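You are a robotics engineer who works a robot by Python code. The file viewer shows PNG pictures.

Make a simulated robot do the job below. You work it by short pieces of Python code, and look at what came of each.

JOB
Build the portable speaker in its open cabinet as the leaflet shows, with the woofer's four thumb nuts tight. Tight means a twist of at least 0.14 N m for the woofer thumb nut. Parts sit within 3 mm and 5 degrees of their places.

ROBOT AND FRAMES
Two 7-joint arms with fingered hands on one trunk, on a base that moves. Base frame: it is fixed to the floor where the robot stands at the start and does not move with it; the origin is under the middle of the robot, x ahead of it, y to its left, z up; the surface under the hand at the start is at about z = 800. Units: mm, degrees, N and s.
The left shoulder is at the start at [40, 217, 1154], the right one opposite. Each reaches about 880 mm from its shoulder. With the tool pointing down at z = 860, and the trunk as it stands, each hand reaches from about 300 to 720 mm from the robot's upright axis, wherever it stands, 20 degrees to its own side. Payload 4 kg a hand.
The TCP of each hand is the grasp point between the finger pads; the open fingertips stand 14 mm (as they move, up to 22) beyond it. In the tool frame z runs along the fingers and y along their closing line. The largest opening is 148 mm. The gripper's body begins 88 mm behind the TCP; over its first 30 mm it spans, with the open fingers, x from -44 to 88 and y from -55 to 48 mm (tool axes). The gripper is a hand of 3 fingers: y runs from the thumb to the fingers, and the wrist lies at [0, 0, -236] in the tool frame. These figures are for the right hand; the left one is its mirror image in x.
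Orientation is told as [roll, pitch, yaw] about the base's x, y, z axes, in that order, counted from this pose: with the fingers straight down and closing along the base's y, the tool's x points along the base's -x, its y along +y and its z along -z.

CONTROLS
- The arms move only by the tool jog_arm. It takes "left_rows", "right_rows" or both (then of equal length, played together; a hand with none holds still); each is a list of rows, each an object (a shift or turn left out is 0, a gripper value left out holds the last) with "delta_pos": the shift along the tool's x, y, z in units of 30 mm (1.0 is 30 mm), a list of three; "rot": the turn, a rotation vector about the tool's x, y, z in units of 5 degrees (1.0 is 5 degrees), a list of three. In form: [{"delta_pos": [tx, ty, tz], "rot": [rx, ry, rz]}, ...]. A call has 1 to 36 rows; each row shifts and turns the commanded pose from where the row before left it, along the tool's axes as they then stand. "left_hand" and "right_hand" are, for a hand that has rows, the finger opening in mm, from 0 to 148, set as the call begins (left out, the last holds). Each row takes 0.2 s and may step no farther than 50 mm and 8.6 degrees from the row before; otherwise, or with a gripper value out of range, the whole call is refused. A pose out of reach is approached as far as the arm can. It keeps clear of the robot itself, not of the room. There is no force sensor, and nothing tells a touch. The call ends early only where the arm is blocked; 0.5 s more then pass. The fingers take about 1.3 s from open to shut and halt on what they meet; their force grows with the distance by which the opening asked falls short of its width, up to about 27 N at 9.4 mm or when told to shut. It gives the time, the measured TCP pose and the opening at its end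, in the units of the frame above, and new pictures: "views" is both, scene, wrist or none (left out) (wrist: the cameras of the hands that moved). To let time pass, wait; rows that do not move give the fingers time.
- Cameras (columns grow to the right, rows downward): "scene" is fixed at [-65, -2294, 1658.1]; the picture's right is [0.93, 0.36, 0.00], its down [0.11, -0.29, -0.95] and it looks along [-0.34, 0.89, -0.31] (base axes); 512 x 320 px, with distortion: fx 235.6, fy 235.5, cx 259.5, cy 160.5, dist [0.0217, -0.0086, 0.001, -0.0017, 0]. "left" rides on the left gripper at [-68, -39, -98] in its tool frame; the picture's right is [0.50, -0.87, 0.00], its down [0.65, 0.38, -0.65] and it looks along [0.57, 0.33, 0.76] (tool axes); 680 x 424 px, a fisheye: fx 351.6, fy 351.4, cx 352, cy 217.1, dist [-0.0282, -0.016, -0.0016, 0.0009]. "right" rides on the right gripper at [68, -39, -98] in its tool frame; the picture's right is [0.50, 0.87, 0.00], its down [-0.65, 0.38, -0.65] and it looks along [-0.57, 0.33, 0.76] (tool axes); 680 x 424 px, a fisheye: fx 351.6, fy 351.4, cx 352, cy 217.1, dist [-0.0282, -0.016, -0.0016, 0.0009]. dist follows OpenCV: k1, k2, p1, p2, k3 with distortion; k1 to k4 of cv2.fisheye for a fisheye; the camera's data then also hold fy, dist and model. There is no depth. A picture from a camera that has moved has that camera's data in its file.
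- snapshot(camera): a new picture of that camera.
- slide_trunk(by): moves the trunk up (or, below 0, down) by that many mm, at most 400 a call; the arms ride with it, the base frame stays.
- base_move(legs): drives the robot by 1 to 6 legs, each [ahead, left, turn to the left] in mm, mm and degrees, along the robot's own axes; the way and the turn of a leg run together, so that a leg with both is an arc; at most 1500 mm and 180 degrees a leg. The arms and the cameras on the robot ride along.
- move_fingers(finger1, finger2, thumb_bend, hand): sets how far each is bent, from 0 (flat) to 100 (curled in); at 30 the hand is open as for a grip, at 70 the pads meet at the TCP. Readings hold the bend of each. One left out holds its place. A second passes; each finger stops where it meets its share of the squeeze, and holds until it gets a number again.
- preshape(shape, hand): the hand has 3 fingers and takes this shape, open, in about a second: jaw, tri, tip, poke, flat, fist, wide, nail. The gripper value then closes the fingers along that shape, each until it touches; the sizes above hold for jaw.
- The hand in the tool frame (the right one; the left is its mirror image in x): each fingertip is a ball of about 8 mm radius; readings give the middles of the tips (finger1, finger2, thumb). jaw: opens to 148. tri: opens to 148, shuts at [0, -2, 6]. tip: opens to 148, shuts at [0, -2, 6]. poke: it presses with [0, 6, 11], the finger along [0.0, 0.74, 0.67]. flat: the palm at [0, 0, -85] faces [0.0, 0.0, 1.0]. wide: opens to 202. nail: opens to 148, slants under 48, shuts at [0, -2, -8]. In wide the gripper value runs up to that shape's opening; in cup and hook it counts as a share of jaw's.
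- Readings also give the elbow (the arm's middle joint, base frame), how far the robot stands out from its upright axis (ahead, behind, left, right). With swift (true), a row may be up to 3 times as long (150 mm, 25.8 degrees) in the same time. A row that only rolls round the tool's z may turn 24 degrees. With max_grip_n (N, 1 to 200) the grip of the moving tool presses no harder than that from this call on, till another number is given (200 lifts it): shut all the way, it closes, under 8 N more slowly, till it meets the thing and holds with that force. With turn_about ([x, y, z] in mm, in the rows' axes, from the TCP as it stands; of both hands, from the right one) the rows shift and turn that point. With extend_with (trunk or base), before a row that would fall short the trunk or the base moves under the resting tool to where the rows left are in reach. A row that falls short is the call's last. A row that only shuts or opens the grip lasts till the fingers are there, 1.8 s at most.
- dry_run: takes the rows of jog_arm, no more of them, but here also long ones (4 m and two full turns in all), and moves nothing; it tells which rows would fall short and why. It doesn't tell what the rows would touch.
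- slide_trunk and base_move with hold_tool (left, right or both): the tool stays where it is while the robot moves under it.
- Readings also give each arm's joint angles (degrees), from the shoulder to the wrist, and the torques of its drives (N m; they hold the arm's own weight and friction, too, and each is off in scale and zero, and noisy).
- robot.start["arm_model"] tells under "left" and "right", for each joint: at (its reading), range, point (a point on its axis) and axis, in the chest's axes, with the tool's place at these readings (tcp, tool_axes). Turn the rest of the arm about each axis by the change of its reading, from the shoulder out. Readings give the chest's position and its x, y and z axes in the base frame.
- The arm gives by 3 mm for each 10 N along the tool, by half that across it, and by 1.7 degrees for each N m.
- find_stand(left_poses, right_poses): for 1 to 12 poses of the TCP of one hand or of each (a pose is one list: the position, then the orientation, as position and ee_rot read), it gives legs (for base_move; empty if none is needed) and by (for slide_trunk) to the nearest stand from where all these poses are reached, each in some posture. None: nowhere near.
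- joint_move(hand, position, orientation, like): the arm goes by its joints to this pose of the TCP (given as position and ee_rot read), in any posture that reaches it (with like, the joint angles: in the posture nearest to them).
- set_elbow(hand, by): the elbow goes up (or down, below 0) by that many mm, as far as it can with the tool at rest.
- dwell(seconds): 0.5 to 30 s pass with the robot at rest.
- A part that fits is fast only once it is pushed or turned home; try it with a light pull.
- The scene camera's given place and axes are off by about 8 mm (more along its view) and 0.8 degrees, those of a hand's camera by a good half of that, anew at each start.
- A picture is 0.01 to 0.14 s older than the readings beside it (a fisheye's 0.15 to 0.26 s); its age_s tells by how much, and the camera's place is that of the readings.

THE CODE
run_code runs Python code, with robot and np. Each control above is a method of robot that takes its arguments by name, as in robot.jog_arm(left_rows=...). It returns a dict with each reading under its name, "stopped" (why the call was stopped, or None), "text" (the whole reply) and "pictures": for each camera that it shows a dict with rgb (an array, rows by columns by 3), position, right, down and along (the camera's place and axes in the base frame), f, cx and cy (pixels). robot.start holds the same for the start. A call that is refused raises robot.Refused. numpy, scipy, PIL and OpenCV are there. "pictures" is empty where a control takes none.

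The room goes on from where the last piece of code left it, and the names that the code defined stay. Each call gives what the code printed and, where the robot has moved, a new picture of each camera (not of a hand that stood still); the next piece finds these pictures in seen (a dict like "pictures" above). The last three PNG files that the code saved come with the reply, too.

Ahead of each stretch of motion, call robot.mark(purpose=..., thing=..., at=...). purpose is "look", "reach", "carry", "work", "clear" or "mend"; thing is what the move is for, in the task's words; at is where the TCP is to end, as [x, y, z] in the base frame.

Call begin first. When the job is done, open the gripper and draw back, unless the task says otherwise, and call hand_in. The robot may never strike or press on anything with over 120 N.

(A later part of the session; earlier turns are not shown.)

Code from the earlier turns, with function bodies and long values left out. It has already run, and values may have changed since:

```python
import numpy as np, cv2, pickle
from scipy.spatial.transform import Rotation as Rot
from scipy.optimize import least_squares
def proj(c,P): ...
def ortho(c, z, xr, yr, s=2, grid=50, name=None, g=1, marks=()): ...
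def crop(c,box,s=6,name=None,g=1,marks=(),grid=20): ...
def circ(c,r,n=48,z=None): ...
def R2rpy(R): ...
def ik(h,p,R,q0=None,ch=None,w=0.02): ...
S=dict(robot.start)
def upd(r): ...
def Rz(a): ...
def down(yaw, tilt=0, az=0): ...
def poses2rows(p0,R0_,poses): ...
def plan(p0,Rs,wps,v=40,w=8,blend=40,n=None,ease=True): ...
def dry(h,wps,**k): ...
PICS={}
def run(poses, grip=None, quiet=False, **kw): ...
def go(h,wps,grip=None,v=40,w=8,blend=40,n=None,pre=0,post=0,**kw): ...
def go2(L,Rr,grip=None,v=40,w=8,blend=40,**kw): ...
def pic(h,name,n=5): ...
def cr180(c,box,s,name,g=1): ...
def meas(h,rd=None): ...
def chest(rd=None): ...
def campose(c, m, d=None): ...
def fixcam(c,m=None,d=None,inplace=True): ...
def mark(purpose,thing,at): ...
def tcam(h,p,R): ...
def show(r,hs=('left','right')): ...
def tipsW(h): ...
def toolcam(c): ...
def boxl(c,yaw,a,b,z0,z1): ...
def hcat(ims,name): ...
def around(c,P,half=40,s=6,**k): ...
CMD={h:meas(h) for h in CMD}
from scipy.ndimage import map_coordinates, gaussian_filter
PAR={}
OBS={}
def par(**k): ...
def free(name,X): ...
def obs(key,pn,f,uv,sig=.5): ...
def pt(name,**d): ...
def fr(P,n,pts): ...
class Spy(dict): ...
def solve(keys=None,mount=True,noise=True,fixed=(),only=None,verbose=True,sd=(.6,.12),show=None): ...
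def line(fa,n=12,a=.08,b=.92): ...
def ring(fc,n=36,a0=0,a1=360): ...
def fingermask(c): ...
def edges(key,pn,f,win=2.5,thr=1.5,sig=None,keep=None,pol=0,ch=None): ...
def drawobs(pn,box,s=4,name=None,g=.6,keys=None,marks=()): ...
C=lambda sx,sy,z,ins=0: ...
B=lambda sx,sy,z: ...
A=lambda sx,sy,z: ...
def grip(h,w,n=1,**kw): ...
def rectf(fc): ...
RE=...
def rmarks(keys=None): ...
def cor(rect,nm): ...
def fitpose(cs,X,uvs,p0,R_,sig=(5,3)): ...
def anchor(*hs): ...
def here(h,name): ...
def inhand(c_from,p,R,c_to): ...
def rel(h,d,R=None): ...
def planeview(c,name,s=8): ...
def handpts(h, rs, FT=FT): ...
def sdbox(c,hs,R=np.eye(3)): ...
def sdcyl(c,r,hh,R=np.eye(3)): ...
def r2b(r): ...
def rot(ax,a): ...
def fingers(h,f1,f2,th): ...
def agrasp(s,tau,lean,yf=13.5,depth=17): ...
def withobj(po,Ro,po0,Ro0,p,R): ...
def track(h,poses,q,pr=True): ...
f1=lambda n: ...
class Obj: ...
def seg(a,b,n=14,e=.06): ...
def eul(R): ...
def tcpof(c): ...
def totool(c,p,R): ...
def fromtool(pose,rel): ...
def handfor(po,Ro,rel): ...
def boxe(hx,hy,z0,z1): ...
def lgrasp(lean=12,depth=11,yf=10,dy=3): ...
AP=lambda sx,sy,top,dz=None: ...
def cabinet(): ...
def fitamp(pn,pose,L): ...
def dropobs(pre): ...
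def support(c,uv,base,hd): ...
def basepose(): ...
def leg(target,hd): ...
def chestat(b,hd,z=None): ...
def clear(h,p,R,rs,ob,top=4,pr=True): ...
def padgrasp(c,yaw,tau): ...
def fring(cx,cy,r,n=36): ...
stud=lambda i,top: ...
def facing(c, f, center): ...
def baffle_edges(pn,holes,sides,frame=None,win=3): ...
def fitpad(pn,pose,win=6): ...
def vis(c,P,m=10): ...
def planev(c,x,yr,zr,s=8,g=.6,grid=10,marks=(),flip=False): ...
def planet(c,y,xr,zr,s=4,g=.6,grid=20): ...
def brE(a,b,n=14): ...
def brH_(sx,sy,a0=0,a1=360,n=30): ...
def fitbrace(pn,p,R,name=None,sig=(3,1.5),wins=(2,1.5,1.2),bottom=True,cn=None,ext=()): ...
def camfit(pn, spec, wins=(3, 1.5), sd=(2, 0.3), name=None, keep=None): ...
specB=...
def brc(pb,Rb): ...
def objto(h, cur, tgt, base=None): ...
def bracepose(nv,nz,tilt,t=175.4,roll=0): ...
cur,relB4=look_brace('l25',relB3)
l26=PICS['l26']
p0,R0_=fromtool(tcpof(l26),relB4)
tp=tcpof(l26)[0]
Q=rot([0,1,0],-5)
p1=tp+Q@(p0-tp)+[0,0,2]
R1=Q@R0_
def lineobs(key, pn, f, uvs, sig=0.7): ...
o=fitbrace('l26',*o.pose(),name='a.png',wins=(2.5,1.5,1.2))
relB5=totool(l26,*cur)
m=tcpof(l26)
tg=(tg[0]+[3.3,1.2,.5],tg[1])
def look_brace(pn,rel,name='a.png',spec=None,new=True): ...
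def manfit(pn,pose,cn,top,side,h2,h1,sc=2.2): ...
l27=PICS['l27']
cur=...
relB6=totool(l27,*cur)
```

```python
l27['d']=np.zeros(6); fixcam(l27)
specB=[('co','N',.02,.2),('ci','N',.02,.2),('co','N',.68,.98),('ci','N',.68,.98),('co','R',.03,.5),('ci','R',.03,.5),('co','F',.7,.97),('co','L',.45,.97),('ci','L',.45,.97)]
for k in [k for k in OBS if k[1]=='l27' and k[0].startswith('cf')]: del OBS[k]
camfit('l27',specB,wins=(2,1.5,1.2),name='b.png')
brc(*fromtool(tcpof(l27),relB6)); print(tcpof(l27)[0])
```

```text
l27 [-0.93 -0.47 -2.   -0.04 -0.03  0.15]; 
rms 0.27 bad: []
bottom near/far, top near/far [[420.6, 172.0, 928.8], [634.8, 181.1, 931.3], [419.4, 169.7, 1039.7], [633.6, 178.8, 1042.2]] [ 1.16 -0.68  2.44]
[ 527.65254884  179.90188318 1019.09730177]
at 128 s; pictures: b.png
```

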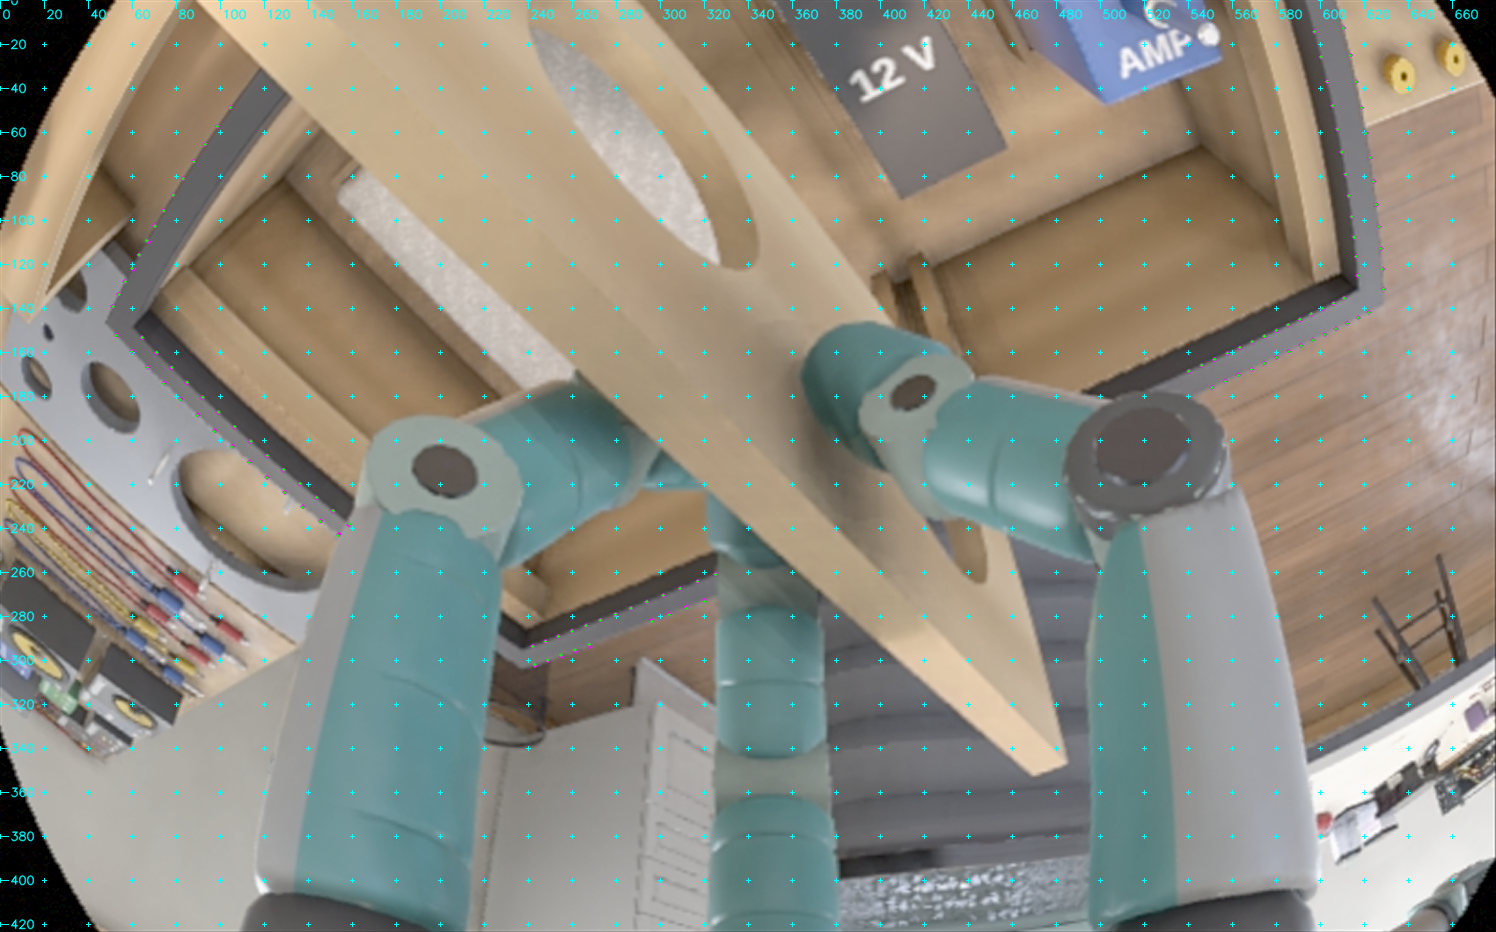

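```python
cur=fromtool(tcpof(l27),relB6)
mark('carry','brace',[530,180,902])
t1=objto('left',cur,bracepose(421.2,926.5,.4)); t2=objto('left',cur,bracepose(421.4,919,0))
go('left',[t1,t2],n=4,blend=2)
def corners(pn,guess):
    c=PICS[pn]; a=gaussian_filter(c['rgb'][...,0].astype(float)-c['rgb'][...,2],.7)
    u,v=np.round(guess).astype(int); sub=a[v-30:v+20,u-30:u+30]; m=sub>.5*np.percentile(sub,97)
    ys,xs=np.nonzero(m); xs=xs+u-30; ys=ys+v-30
    i=(ys*1-.2*xs).argmax(); j=(xs*1+.35*ys).argmax()
    return np.array([xs[i],ys[i]+.5]),np.array([xs[j]+.5,ys[j]])
print(corners('l27',[477,350]))
def look_brace(pn,rel,name='a.png',spec=None,new=True):
    c=pic('left',pn) if new else PICS[pn]
    camfit(pn,spec or specB,wins=(2.5,1.5,1.2))
    p0,R0_=fromtool(tcpof(c),rel); cn=corners(pn,proj(c,p0+R0_@[-PAR['brL'],0,0]))
    # turn about the grip so that the corner matches
    tp=tcpof(c)[0]
    def f(x):
        Q=Rot.from_rotvec([0,x[0],x[1]]).as_matrix(); return proj(c,tp+Q@(p0+R0_@[-PAR['brL'],0,0]-tp))-(cn[0]+cn[1])/2
    x=least_squares(f,[0,0]).x; Q=Rot.from_rotvec([0,x[0],x[1]]).as_matrix()
    o=fitbrace(pn,tp+Q@(p0-tp),Q@R0_,wins=(4,3,2,1.5,1.2),cn=cn)
    drawobs(pn,(0,0,680,424),2.2,name)
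    rl=totool(c,*o.pose()); print('in hand',rl[0].round(1),eul(rl[1]@rel[1].T)); brc(*o.pose())
    return o.pose(),rl
cur,relB7=look_brace('l28',relB6)
```

```text
left [ 531.2  180.3 1008.9] [ 0.9  4.3 -5.2] err [-3.   0.  -1.2] [ 0.4 -0.1 -0.1] w 11.9 bend [72.0, 71.0, 66.0] tips [[-4.2, 6.4, 0.7], [4.7, 3.8, 5.1], [0.7, -12.9, 5.3]] 
  q [108.5, 40.3, -97.3, 111.8, -105.7, 108.1, -21.1] tq [17.08, -0.1, 7.43, -0.84, -0.03, 0.08, 0.25]
clock 129.8 chest [  90.4  310.3 1149.9]
(array([468. , 351.5]), array([483.5, 347. ]))

l28 [-0.32 -0.36 -0.36  0.13 -0.09 -0.15]; 
rms 0.32 bad: []
l28 [ 529.   175.5 1029.3] [ 0.28  0.08 -0.1 ]
in hand [  3.   -4.2 -20.7] [ 0.15 -0.16 -0.48]
bottom near/far, top near/far [[421.6, 176.2, 918.6], [636.0, 175.9, 918.3], [421.7, 175.7, 1029.5], [636.2, 175.3, 1029.2]] [ 0.28  0.08 -0.1 ]
at 130 s; pictures: scene, left, a.png
```

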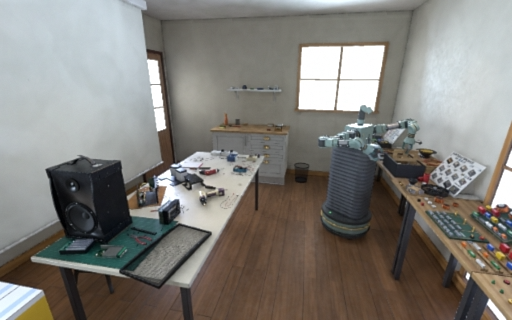

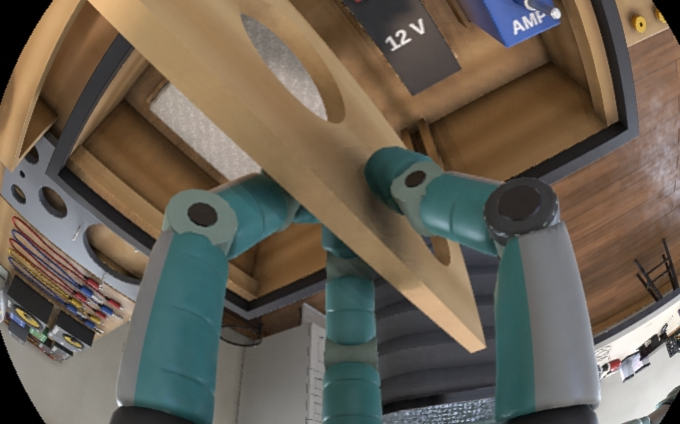

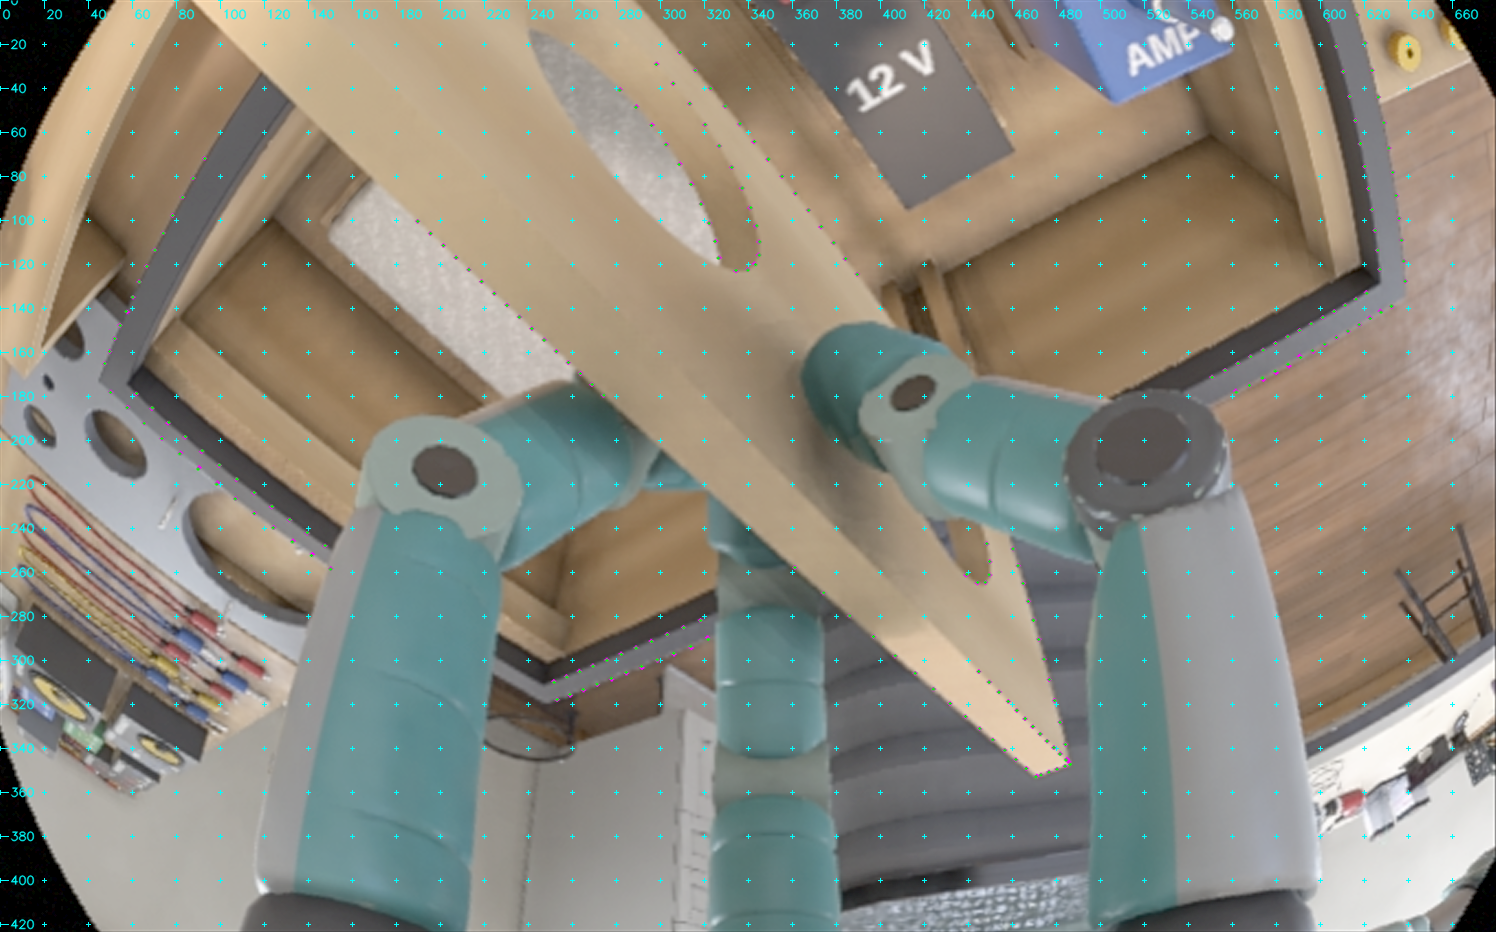

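```python
p,R=CMD['left']
e0=meas('left')[0]-p
go('left',[(p+[.4,-.5,-22],R)],n=4)
e=meas('left')[0]-CMD['left'][0]-e0; print('give',e.round(1))
if e[2]<2.5 and abs(e[0])<3 and abs(e[1])<3:
    go('left',[(p+[.5,-.5,-98],R)],v=14)
    e=meas('left')[0]-CMD['left'][0]-e0; print('give',e.round(1))
specC=[('co','N',.02,.2),('ci','N',.02,.2),('co','N',.68,.98),('ci','N',.68,.98),('co','L',.1,.6),('ci','L',.1,.6)]
l29=pic('left','l29')
crop(l29,(0,0,680,424),2.2,'a.png',g=.6,grid=0,marks=[line(f,20,0,1)(PAR) for k in('co','ci') for f in RE[k].values()]);
brc(*fromtool(tcpof(l29),relB7));
```

```text
left [533.4 179.9 986.1] [ 0.9  4.2 -5.1] err [-1.2  0.1 -2. ] [ 0.4 -0.2 -0. ] w 11.8 bend [72.0, 71.0, 66.0] tips [[-4.2, 6.4, 0.7], [4.7, 3.8, 5.1], [0.7, -12.9, 5.3]] 
  q [106.0, 40.4, -98.0, 112.5, -107.3, 106.0, -19.7] tq [16.74, -0.89, 8.31, -0.63, -0.06, -0.09, 0.19]
clock 131.3 chest [  90.5  310.3 1149.9]
give [ 1.8  0.  -0.8]
left [531.5 179.4 912.2] [ 0.6  4.  -5.3] err [-3.2 -0.4  0.1] [ 0.1 -0.4 -0.2] w 11.7 bend [72.0, 71.0, 66.0] tips [[-3.9, 6.0, 1.3], [4.7, 5.4, 4.9], [-0.3, -12.2, 3.9]] 
  q [97.3, 40.7, -100.2, 114.5, -113.5, 98.7, -14.6] tq [16.4, -0.13, 8.23, 0.31, -0.31, -0.93, 0.29]
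clock 133.6 chest [  90.   311.2 1150.1]
give [-0.3 -0.5  1.3]
bottom near/far, top near/far [[422.4, 174.8, 821.9], [636.9, 174.7, 822.3], [422.2, 175.1, 932.8], [636.7, 175.0, 933.2]] [-0.17 -0.11 -0.03]
at 134 s; pictures: scene, left, a.png
```

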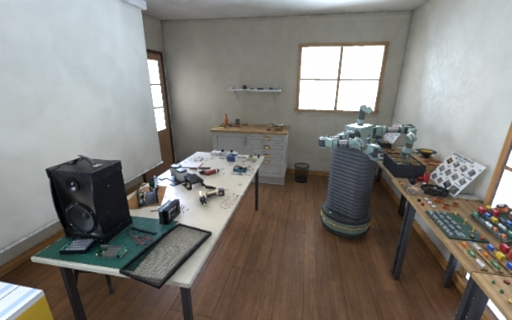

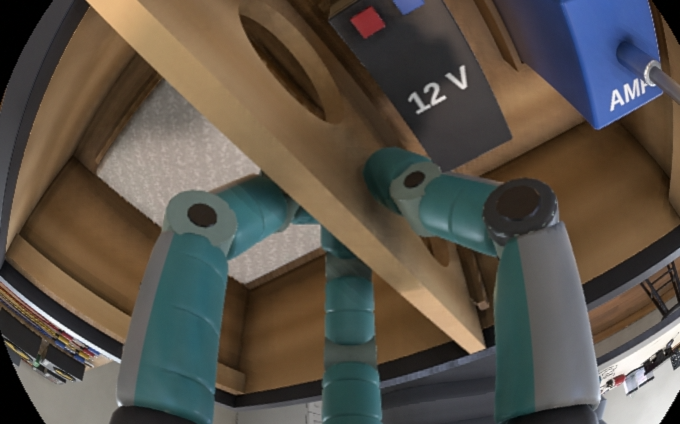

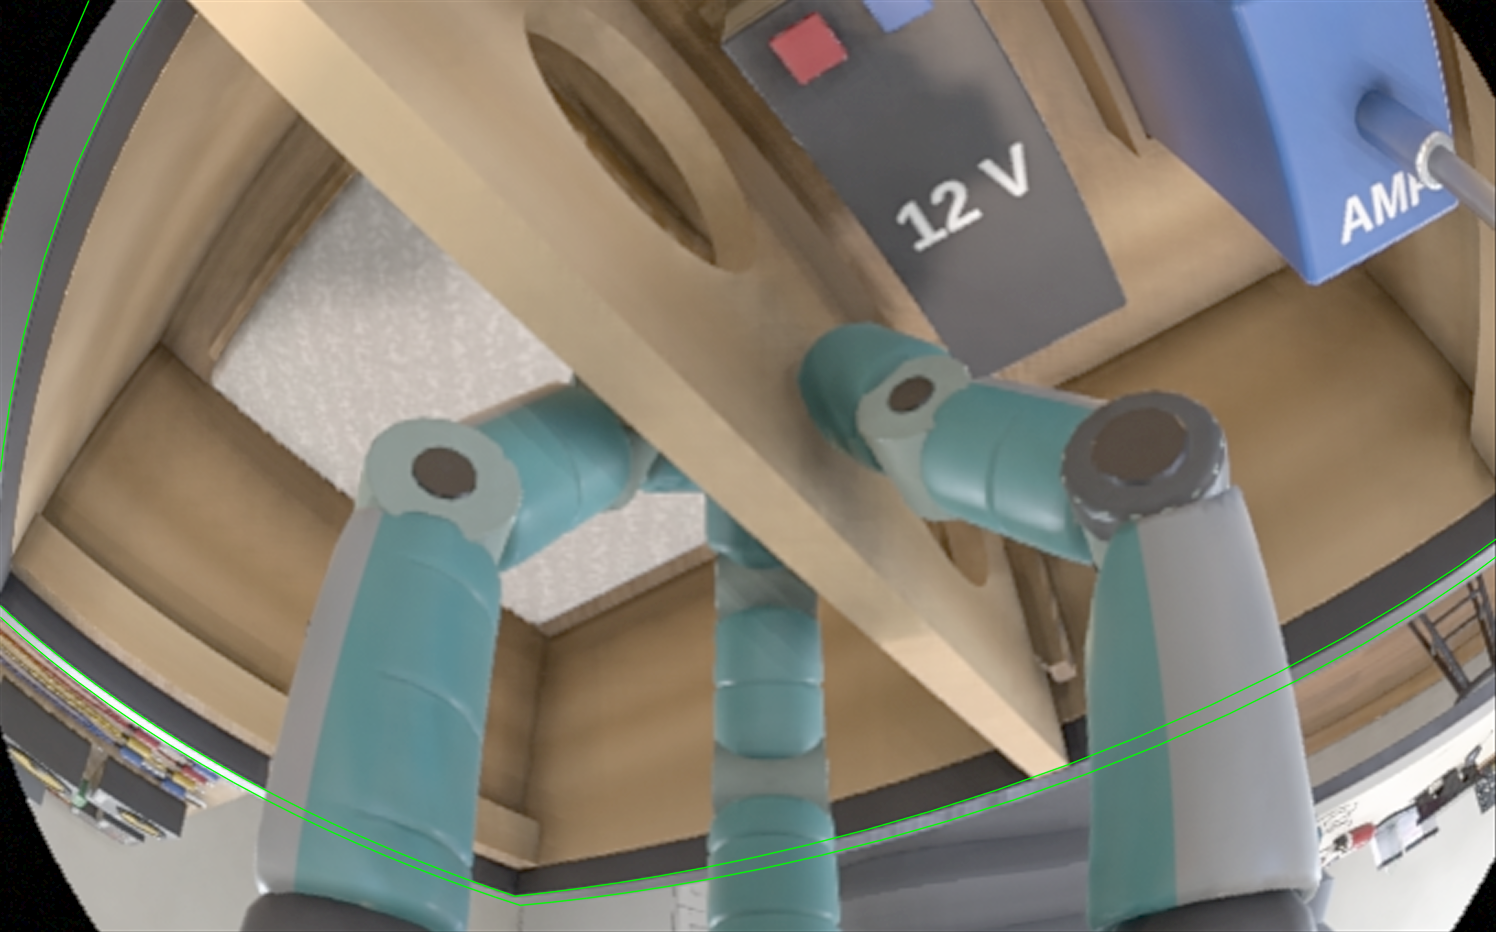

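```python
p,R=CMD['left']
mark('work','brace',p+[0,0,-12])
go('left',[(p+[0,0,-15],R)],n=3)
e=meas('left')[0]-CMD['left'][0]-e0; print('give',e.round(1))
l30=pic('left','l30')
crop(l30,(0,0,680,424),2.2,'a.png',g=.6,grid=0,marks=[line(f,20,0,1)(PAR) for k in('co','ci') for f in RE[k].values()]);
brc(*fromtool(tcpof(l30),relB7));
```

```text
left [531.5 177.6 900.4] [ 0.3  4.  -5.3] err [-3.2 -2.2  3.3] [-0.2 -0.3 -0.2] w 12.1 bend [72.0, 71.0, 66.0] tips [[-3.9, 6.0, 1.3], [4.7, 5.4, 4.9], [-0.3, -12.2, 3.9]] 
  q [95.8, 40.8, -100.6, 114.6, -114.7, 97.3, -14.0] tq [13.16, 0.56, 5.1, -0.08, -0.39, -0.48, 0.18]
clock 134.9 chest [  88.4  311.8 1149.5]
give [-0.3 -2.3  4.5]
bottom near/far, top near/far [[422.4, 172.5, 810.2], [636.9, 172.4, 810.5], [422.3, 173.4, 921.1], [636.7, 173.4, 921.4]] [-0.47 -0.08 -0.  ]
at 135 s; pictures: scene, left, a.png
```

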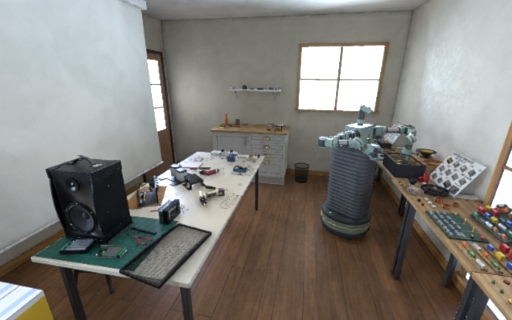

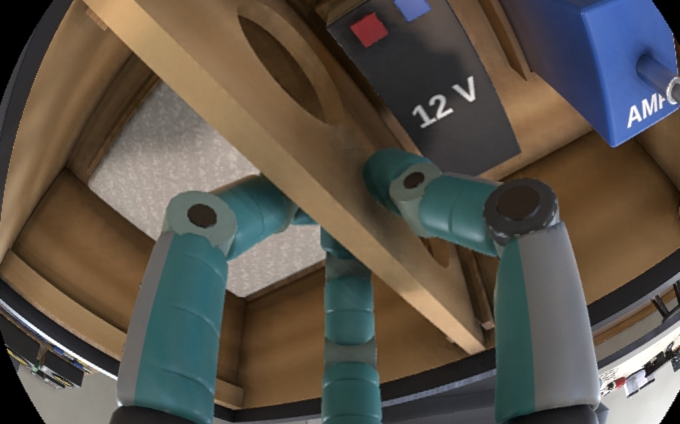

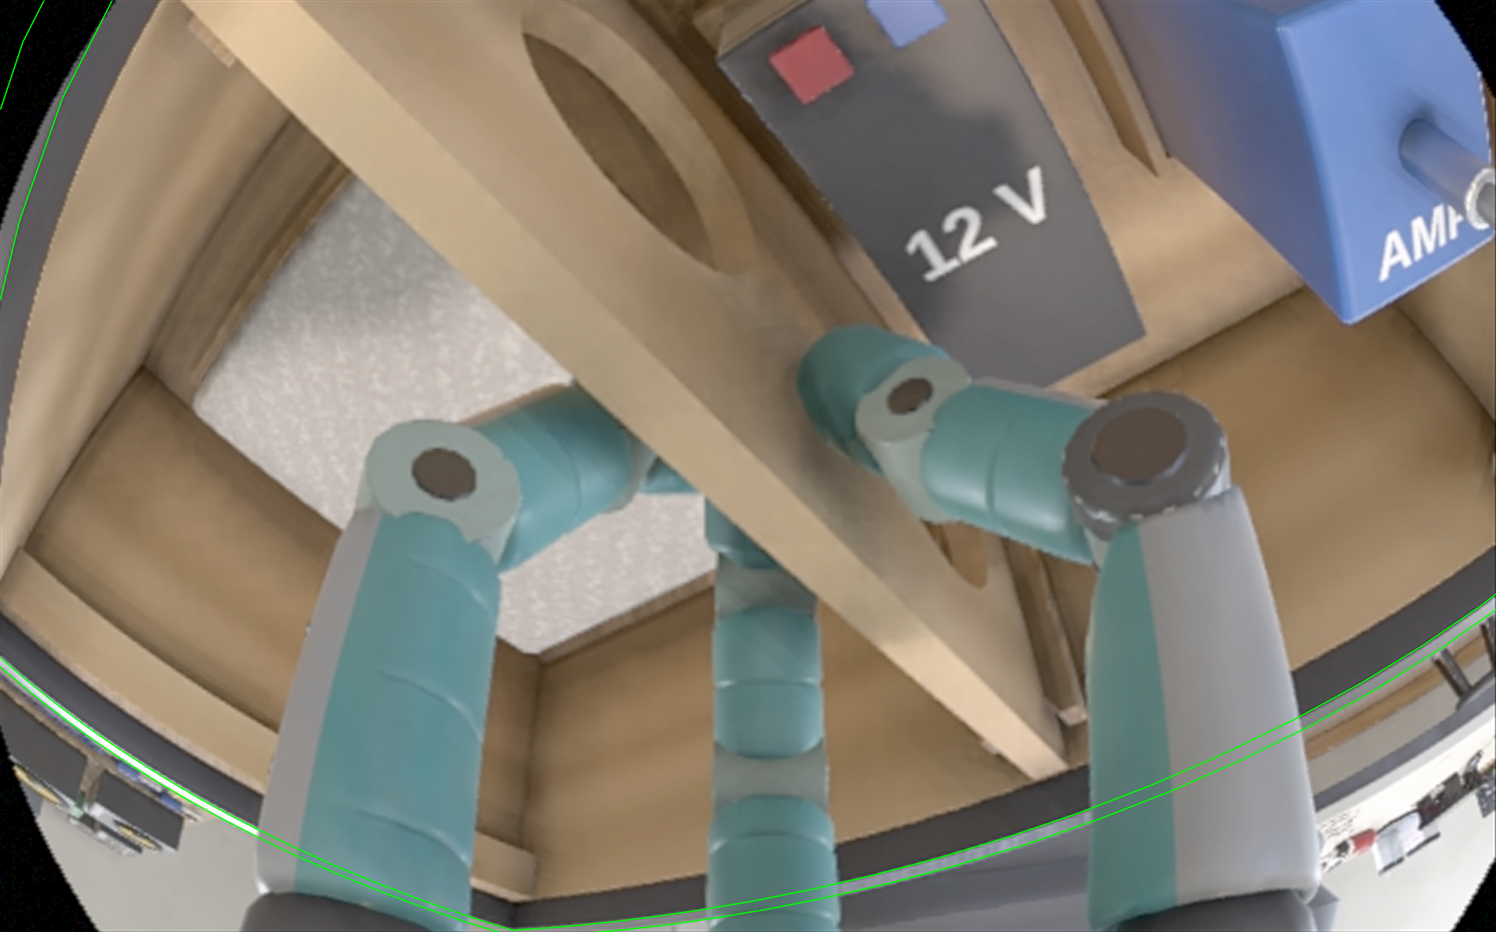

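```python
P=np.array([720,500,900.])
L=[(k,round(float(np.linalg.norm(c['position']-P))),c['position'].round(0).tolist()) for k,c in PICS.items() if c['hand']!='scene' and vis(c,P,5)]
print(L)
bm=boxl([PAR['fx'],PAR['fy']],PAR['fa'],2*PAR['fL'],2*PAR['fW'],823.3,823.3)
ims=[ortho(PICS[k],903,(640,940),(380,600),2.2,20,g=.6,marks=bm) for k in('l0','l11','l24')]
hcat(ims,'a.png')
for p,y in(([585,607,821],90),([585,607,900],90),([575,607,1010],90),([545,450,1010],50),([530,202,1000],0),([530,202,930],0)):
    print(p,y,ik('left',p,down(y)))
```

```text
[('l0', 466, [612.0, 167.0, 1208.0]), ('r3', 653, [710.0, -139.0, 1035.0]), ('r11', 661, [379.0, -46.0, 1052.0]), ('r14', 571, [453.0, 51.0, 1129.0]), ('l24', 445, [590.0, 145.0, 1135.0]), ('l25', 440, [591.0, 142.0, 1121.0]), ('l27', 437, [599.0, 136.0, 1110.0])]
[585, 607, 821] 90 (array([  92.9,  109.4, -111.4,  120.6, -126.6,   88.8,   24.9]), 0.0)
[585, 607, 900] 90 (array([  93.7,  111.6,  -95.6,  123.2, -126.8,  108.1,   15.4]), 0.0)
[575, 607, 1010] 90 (array([  89.5,  110.3,  -70.2,  122.5, -129.4,  135. ,    1.7]), 0.0)
[545, 450, 1010] 50 (array([ 110.8,   87.1,  -89.3,  135.3, -121.3,  131.3,    0.7]), 0.0)
[530, 202, 1000] 0 (array([ 108. ,   43.6,  -97.4,  118. , -110.2,  107.2,  -12.5]), 0.0)
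[530, 202, 930] 0 (array([  99.6,   43.9, -100. ,  120. , -116.6,  100.7,   -7.5]), 0.0)
at 135 s; pictures: a.png
```

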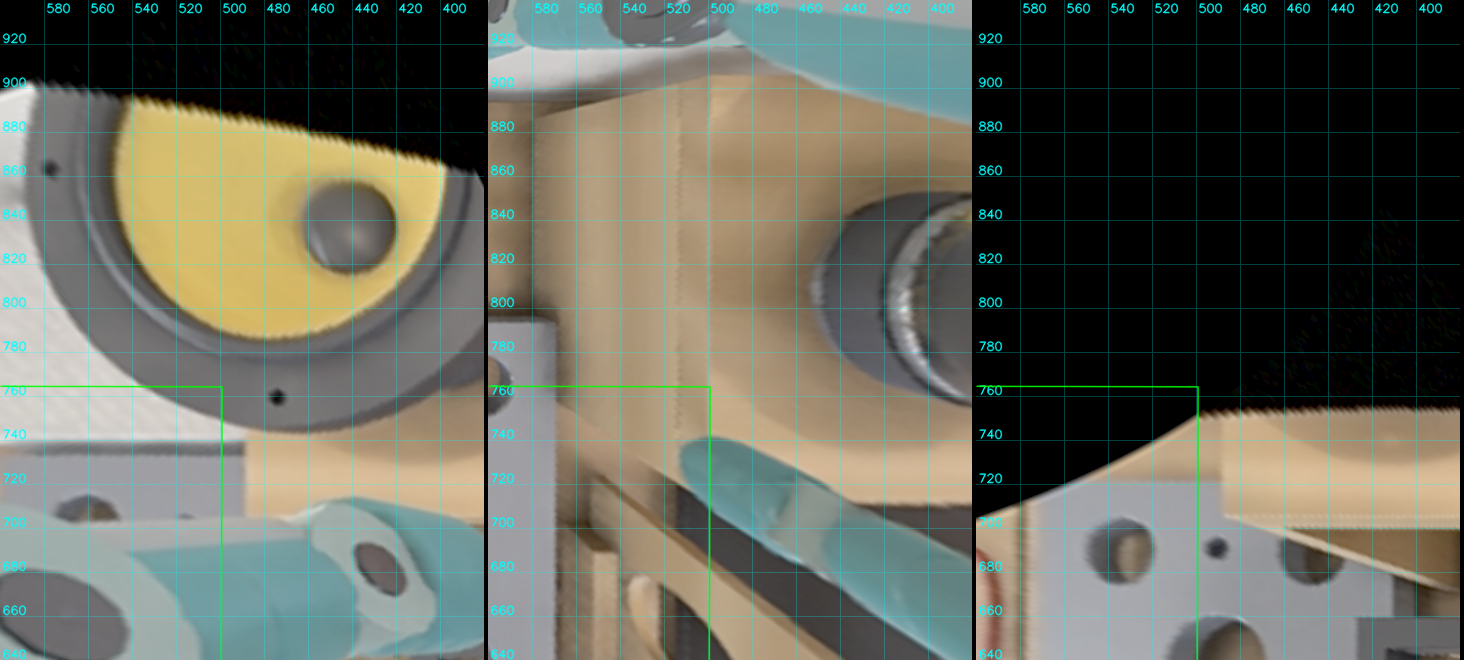

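```python
mark('clear','brace',[531,179,975])
fingers('left',59,59,40)
print(tipsW('left').round(1))
anchor('left')
p,R=CMD['left']
s0=-6
gB=np.array([PAR['fx']+s0,PAR['fy'],819.5])
wp=[(p+[0,0,75],down(0)),([555,420,985],down(55)),([gB[0],gB[1],940],down(90)),([gB[0],gB[1],885],down(90))]
r=dry('left',wp)
if 'every row' in r['text'] and abs(S['left_bend'][2]-40)<4:
    mark('reach','baffle',gB)
    go('left',wp,blend=30)
    l31=pic('left','l31')
    crop(l31,(0,0,680,424),2.2,'a.png',g=.6,grid=0,marks=bm+[circ([PAR['fx']+PAR['fwx'],PAR['fy'],823.2],PAR['fwr']),circ([PAR['fx']+PAR['ftx'],PAR['fy'],823.2],PAR['ftr'])]);
```

```text
left [531.5 180.2 894.6] [ 0.6  3.9 -5.2] err [-3.2  0.4 -2.5] [ 0.1 -0.5 -0.1] w 65.9 bend [59.0, 59.0, 42.0] tips [[-25.1, 15.6, 6.2], [24.5, 13.9, 5.9], [0.4, -62.9, 5.9]] 
  q [95.4, 40.8, -100.8, 114.7, -114.9, 97.1, -13.7] tq [16.67, 0.92, 7.44, 0.3, -0.09, -0.07, 0.18]
clock 136.2 chest [  89.3  310.9 1149.6]
[[557.4 193.6 886.9]
 [508.  196.3 890.5]
 [525.  117.7 888.1]]
17 rows: every row is in reach
left fingertips at the last pose, as now bent (base frame): [[453.0, 718.0, 881.0], [463.0, 670.0, 881.0], [534.0, 706.0, 880.0]]
left [582.7 609.5 887. ] [ 0.2 -0.2 90.1] err [1.5 2.4 2. ] [0.2 0.2 0.1] w 65.9 bend [59.0, 59.0, 42.0] tips [[-23.7, 15.2, 6.2], [24.5, 13.9, 5.9], [0.4, -62.9, 5.9]] 
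  q [112.1, 114.3, -108.5, 124.2, -136.8, 119.2, 9.0] tq [1.47, -4.46, 6.85, 1.52, -0.19, -0.16, 0.2]
clock 140.2 chest [  90.3  313.5 1149.6]
at 140 s; pictures: scene, left, a.png
```

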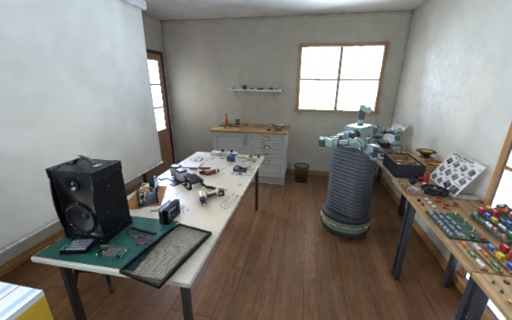

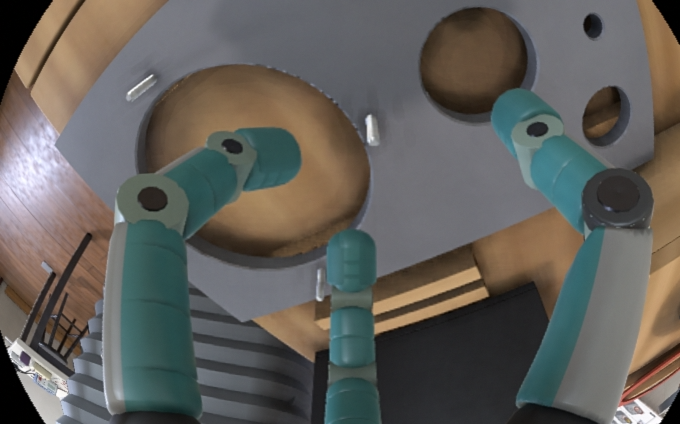

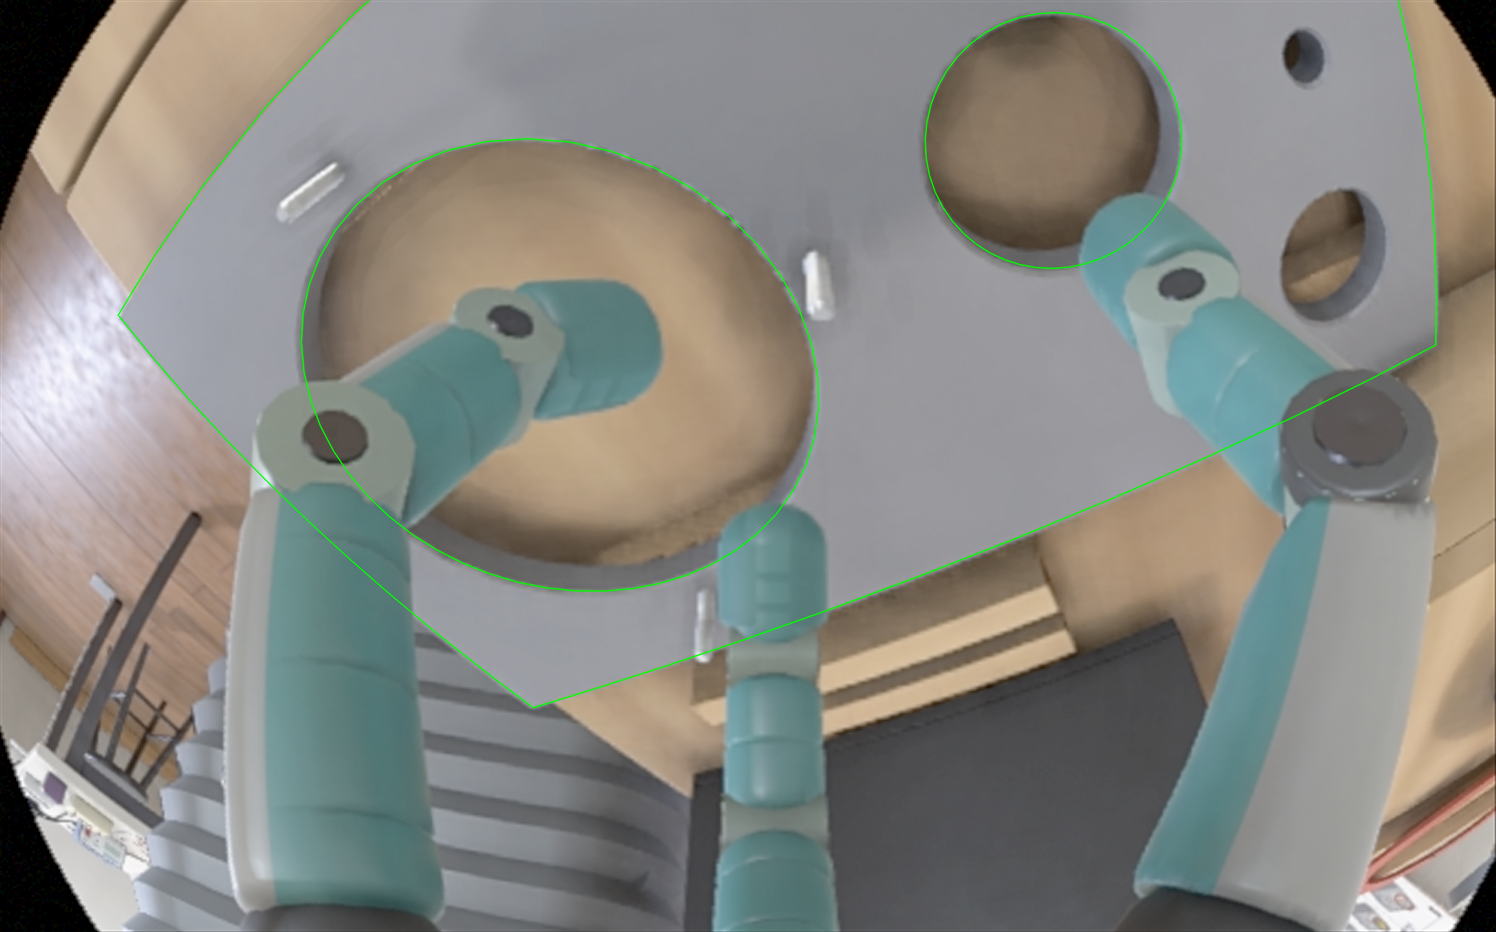

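```python
def bfL(a,b,n=20): return lambda P:seg(np.array(a)*[P['fL'],P['fW'],12],np.array(b)*[P['fL'],P['fW'],12],n,.02)
def bfR(kx,ky,kr,n=36,z=0):
    t=np.linspace(0,2*np.pi,n,endpoint=False)
    return lambda P:np.stack([P[kx]+P[kr]*np.cos(t),ky*P['fpy']+P[kr]*np.sin(t),np.full(n,z)],1)
BFE=dict(N=bfL([-1,-1,0],[-1,1,0]),F=bfL([1,-1,0],[1,1,0]),R=bfL([-1,-1,0],[1,-1,0],30),L=bfL([-1,1,0],[1,1,0],30),w=bfR('fwx',0,'fwr',48),t=bfR('ftx',0,'ftr',30),k=bfR('fkx',0,'fkr',12),p1=bfR('fkx',1,'fpr',20),p2=bfR('fkx',-1,'fpr',20))
def fitbaffle(pn,p,R,name=None,sig=(4,2),wins=(4,2.5,1.5),skip=(),keep=None,ext=()):
    o=Obj('bf'+pn,p,R,sig)
    for w in wins:
        for k,f in BFE.items():
            if k not in skip: o.edge(k,pn,f,win=w,keep=keep,thr=2)
        o.fit(extra=ext)
    print(pn,o.pose()[0].round(1),eul(o.pose()[1]))
    if name: drawobs(pn,(0,0,680,424),2.2,name,keys=lambda k:k[0].startswith(o.n+':') or k[0].startswith('cf'))
    return o
o=fitbaffle('l31',[PAR['fx'],PAR['fy'],823.2],Rz(-.2),'a.png')
pf,Rf=o.pose()
m=meas('left')[0]; p,R=CMD['left']
tgt=np.array([pf[0]-6,pf[1],pf[2]-3.5]); print(tgt,tgt-m)
d=tgt-m
go('left',[(p+[d[0],d[1],-40],R),(p+d,R)],v=22,blend=10)
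print((tipsW('left')-pf).round(1))
l32=pic('left','l32')
o=fitbaffle('l32',pf,Rf,'b.png'); print((tipsW('left')-o.pose()[0]).round(1))
```

```text
l31 [586.5 606.9 823.8] [-0.03 -0.18  0.05]
[580.47647888 606.93561845 820.33418642] [ -2.22230914  -2.52327471 -66.66581358]
left [580.2 605.  820.4] [ 0.2 -0.2 90.1] err [1.3 0.5 2.1] [0.2 0.2 0.1] w 65.9 bend [59.0, 59.0, 42.0] tips [[-23.7, 15.2, 6.2], [24.5, 13.9, 5.9], [0.4, -62.9, 5.9]] 
  q [117.5, 115.7, -125.1, 122.6, -139.1, 106.9, 15.2] tq [1.61, -5.66, 6.69, 1.69, -0.22, -0.12, 0.29]
clock 141.9 chest [  89.   312.9 1150.5]
[[-21.5  21.8  -9.5]
 [-20.1 -26.4  -9.4]
 [ 56.6  -2.2  -9.6]]
l32 [586.6 608.  823.5] [-0.06  0.01 -0.02]
[[-21.7  20.8  -9.2]
 [-20.3 -27.4  -9.1]
 [ 56.5  -3.2  -9.3]]
at 142 s; pictures: scene, left, a.png, b.png
```

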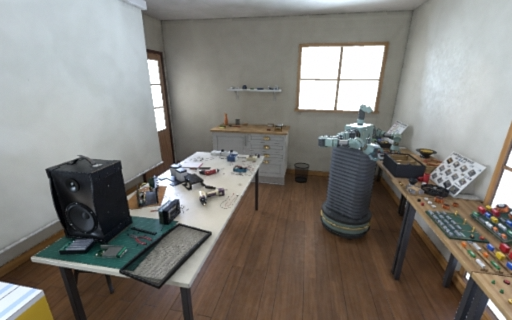

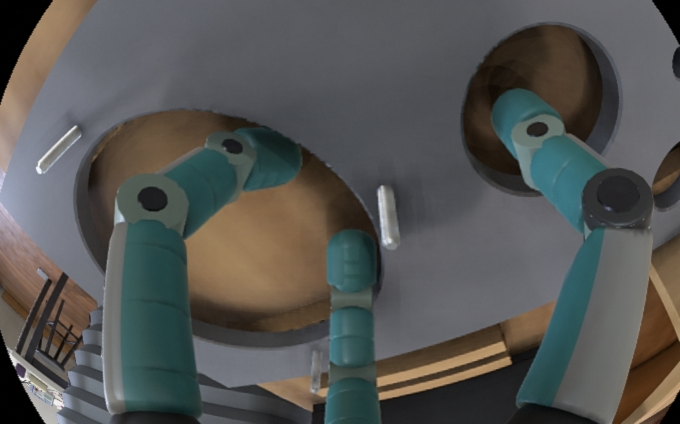

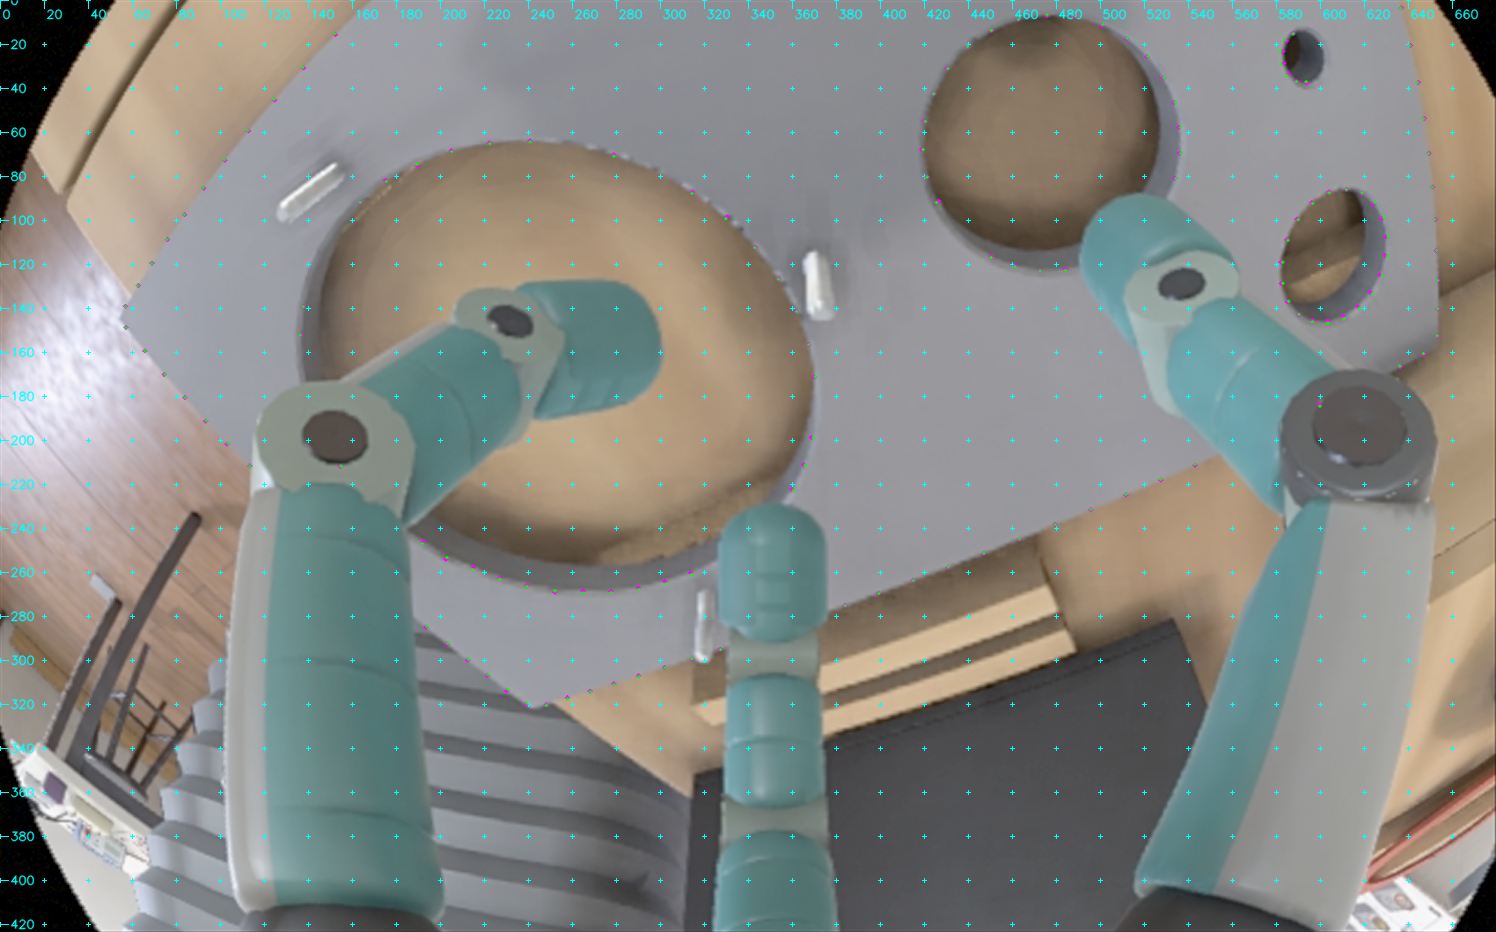

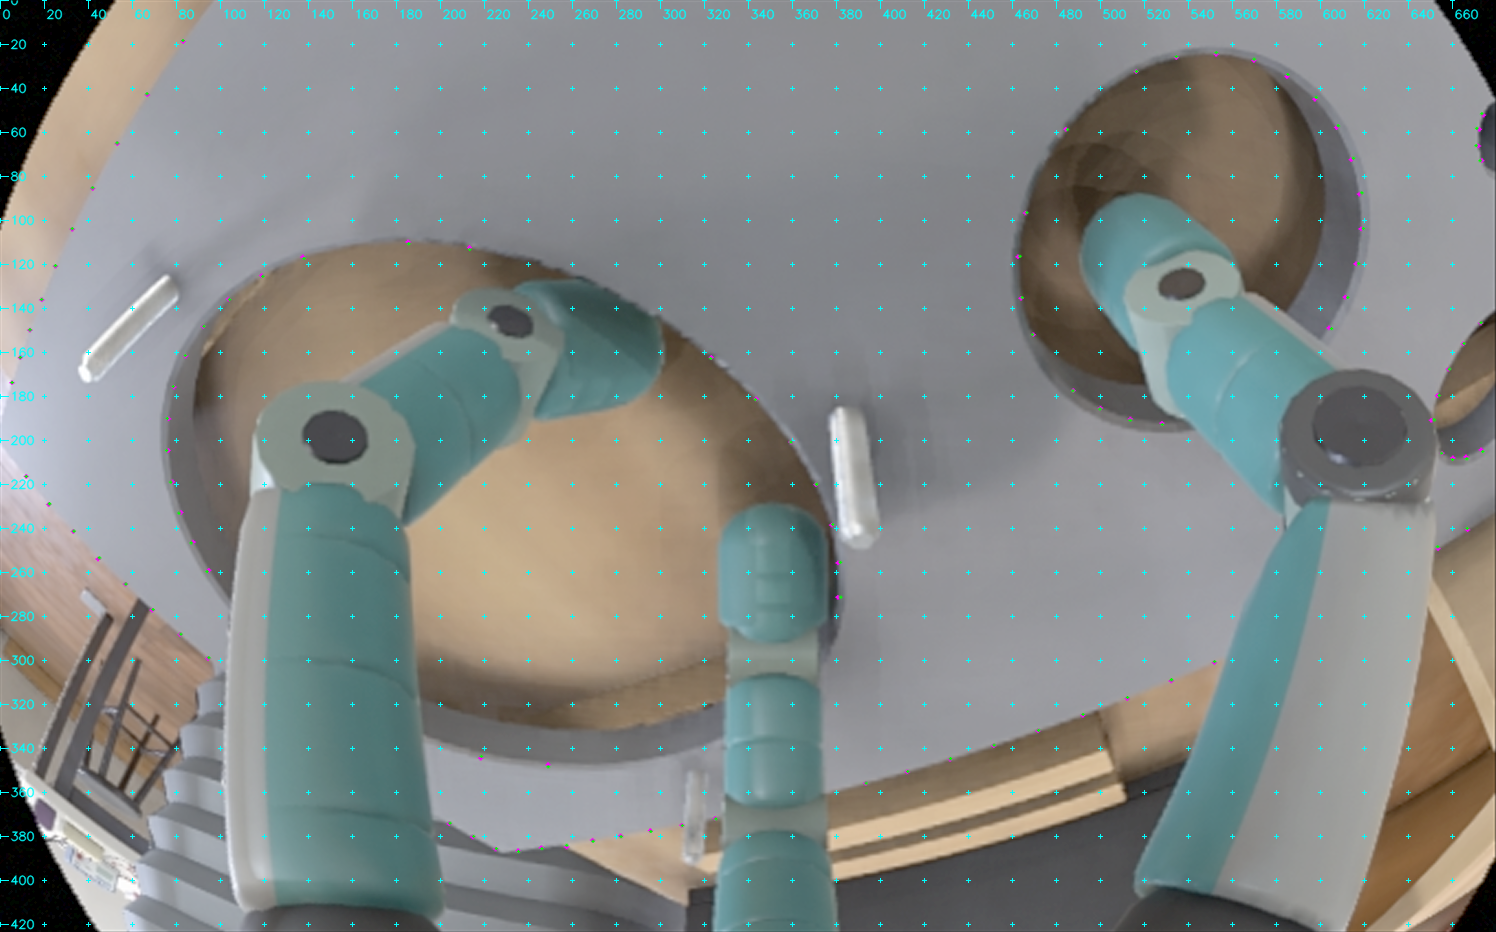

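```python
p,R=CMD['left']
run({'left':[(p+[3.5,3,-.5],R)]})
r=upd(robot.move_fingers(thumb_bend=64,hand='left')); show(r,('left',))
l33=pic('left','l33')
o=fitbaffle('l33',pf+[-2,0,0],Rf,'a.png',wins=(8,5,3,1.5)); print((tipsW('left')-o.pose()[0]).round(1))
relF=totool(l33,*o.pose())
```

```text
left [584.1 608.3 820. ] [ 0.2 -0.1 90. ] err [1.7 0.8 2.2] [0.1 0.2 0. ] w 65.9 bend [59.0, 59.0, 42.0] tips [[-23.7, 15.2, 6.2], [24.5, 13.9, 5.9], [0.4, -62.9, 5.9]] 
  q [117.4, 115.5, -125.0, 121.6, -138.7, 106.4, 14.6] tq [0.66, -6.46, 7.61, 1.75, -0.07, 0.07, 0.2]
clock 142.7 chest [  89.   312.9 1150.5]
left [583.9 608.1 820.5] [ 0.1 -0.2 90.1] err [1.4 0.6 2.7] [0.2 0.1 0.1] w 43.9 bend [58.0, 58.0, 59.0] tips [[-23.9, 16.9, 6.0], [24.3, 17.1, 5.9], [-0.2, -36.2, 9.8]] 
  q [117.3, 115.5, -124.9, 121.7, -138.8, 106.5, 14.7] tq [0.88, -5.25, 6.8, 2.06, -0.12, 0.0, 0.3]
clock 144.0 chest [  88.9  312.9 1150.5]
l33 [577.5 606.7 826.6] [ 0.1  -0.07  0.18]
[[-10.6  25.4 -12. ]
 [-10.7 -22.8 -12.1]
 [ 42.6   1.8 -16. ]]
at 144 s; pictures: scene, left, a.png
```

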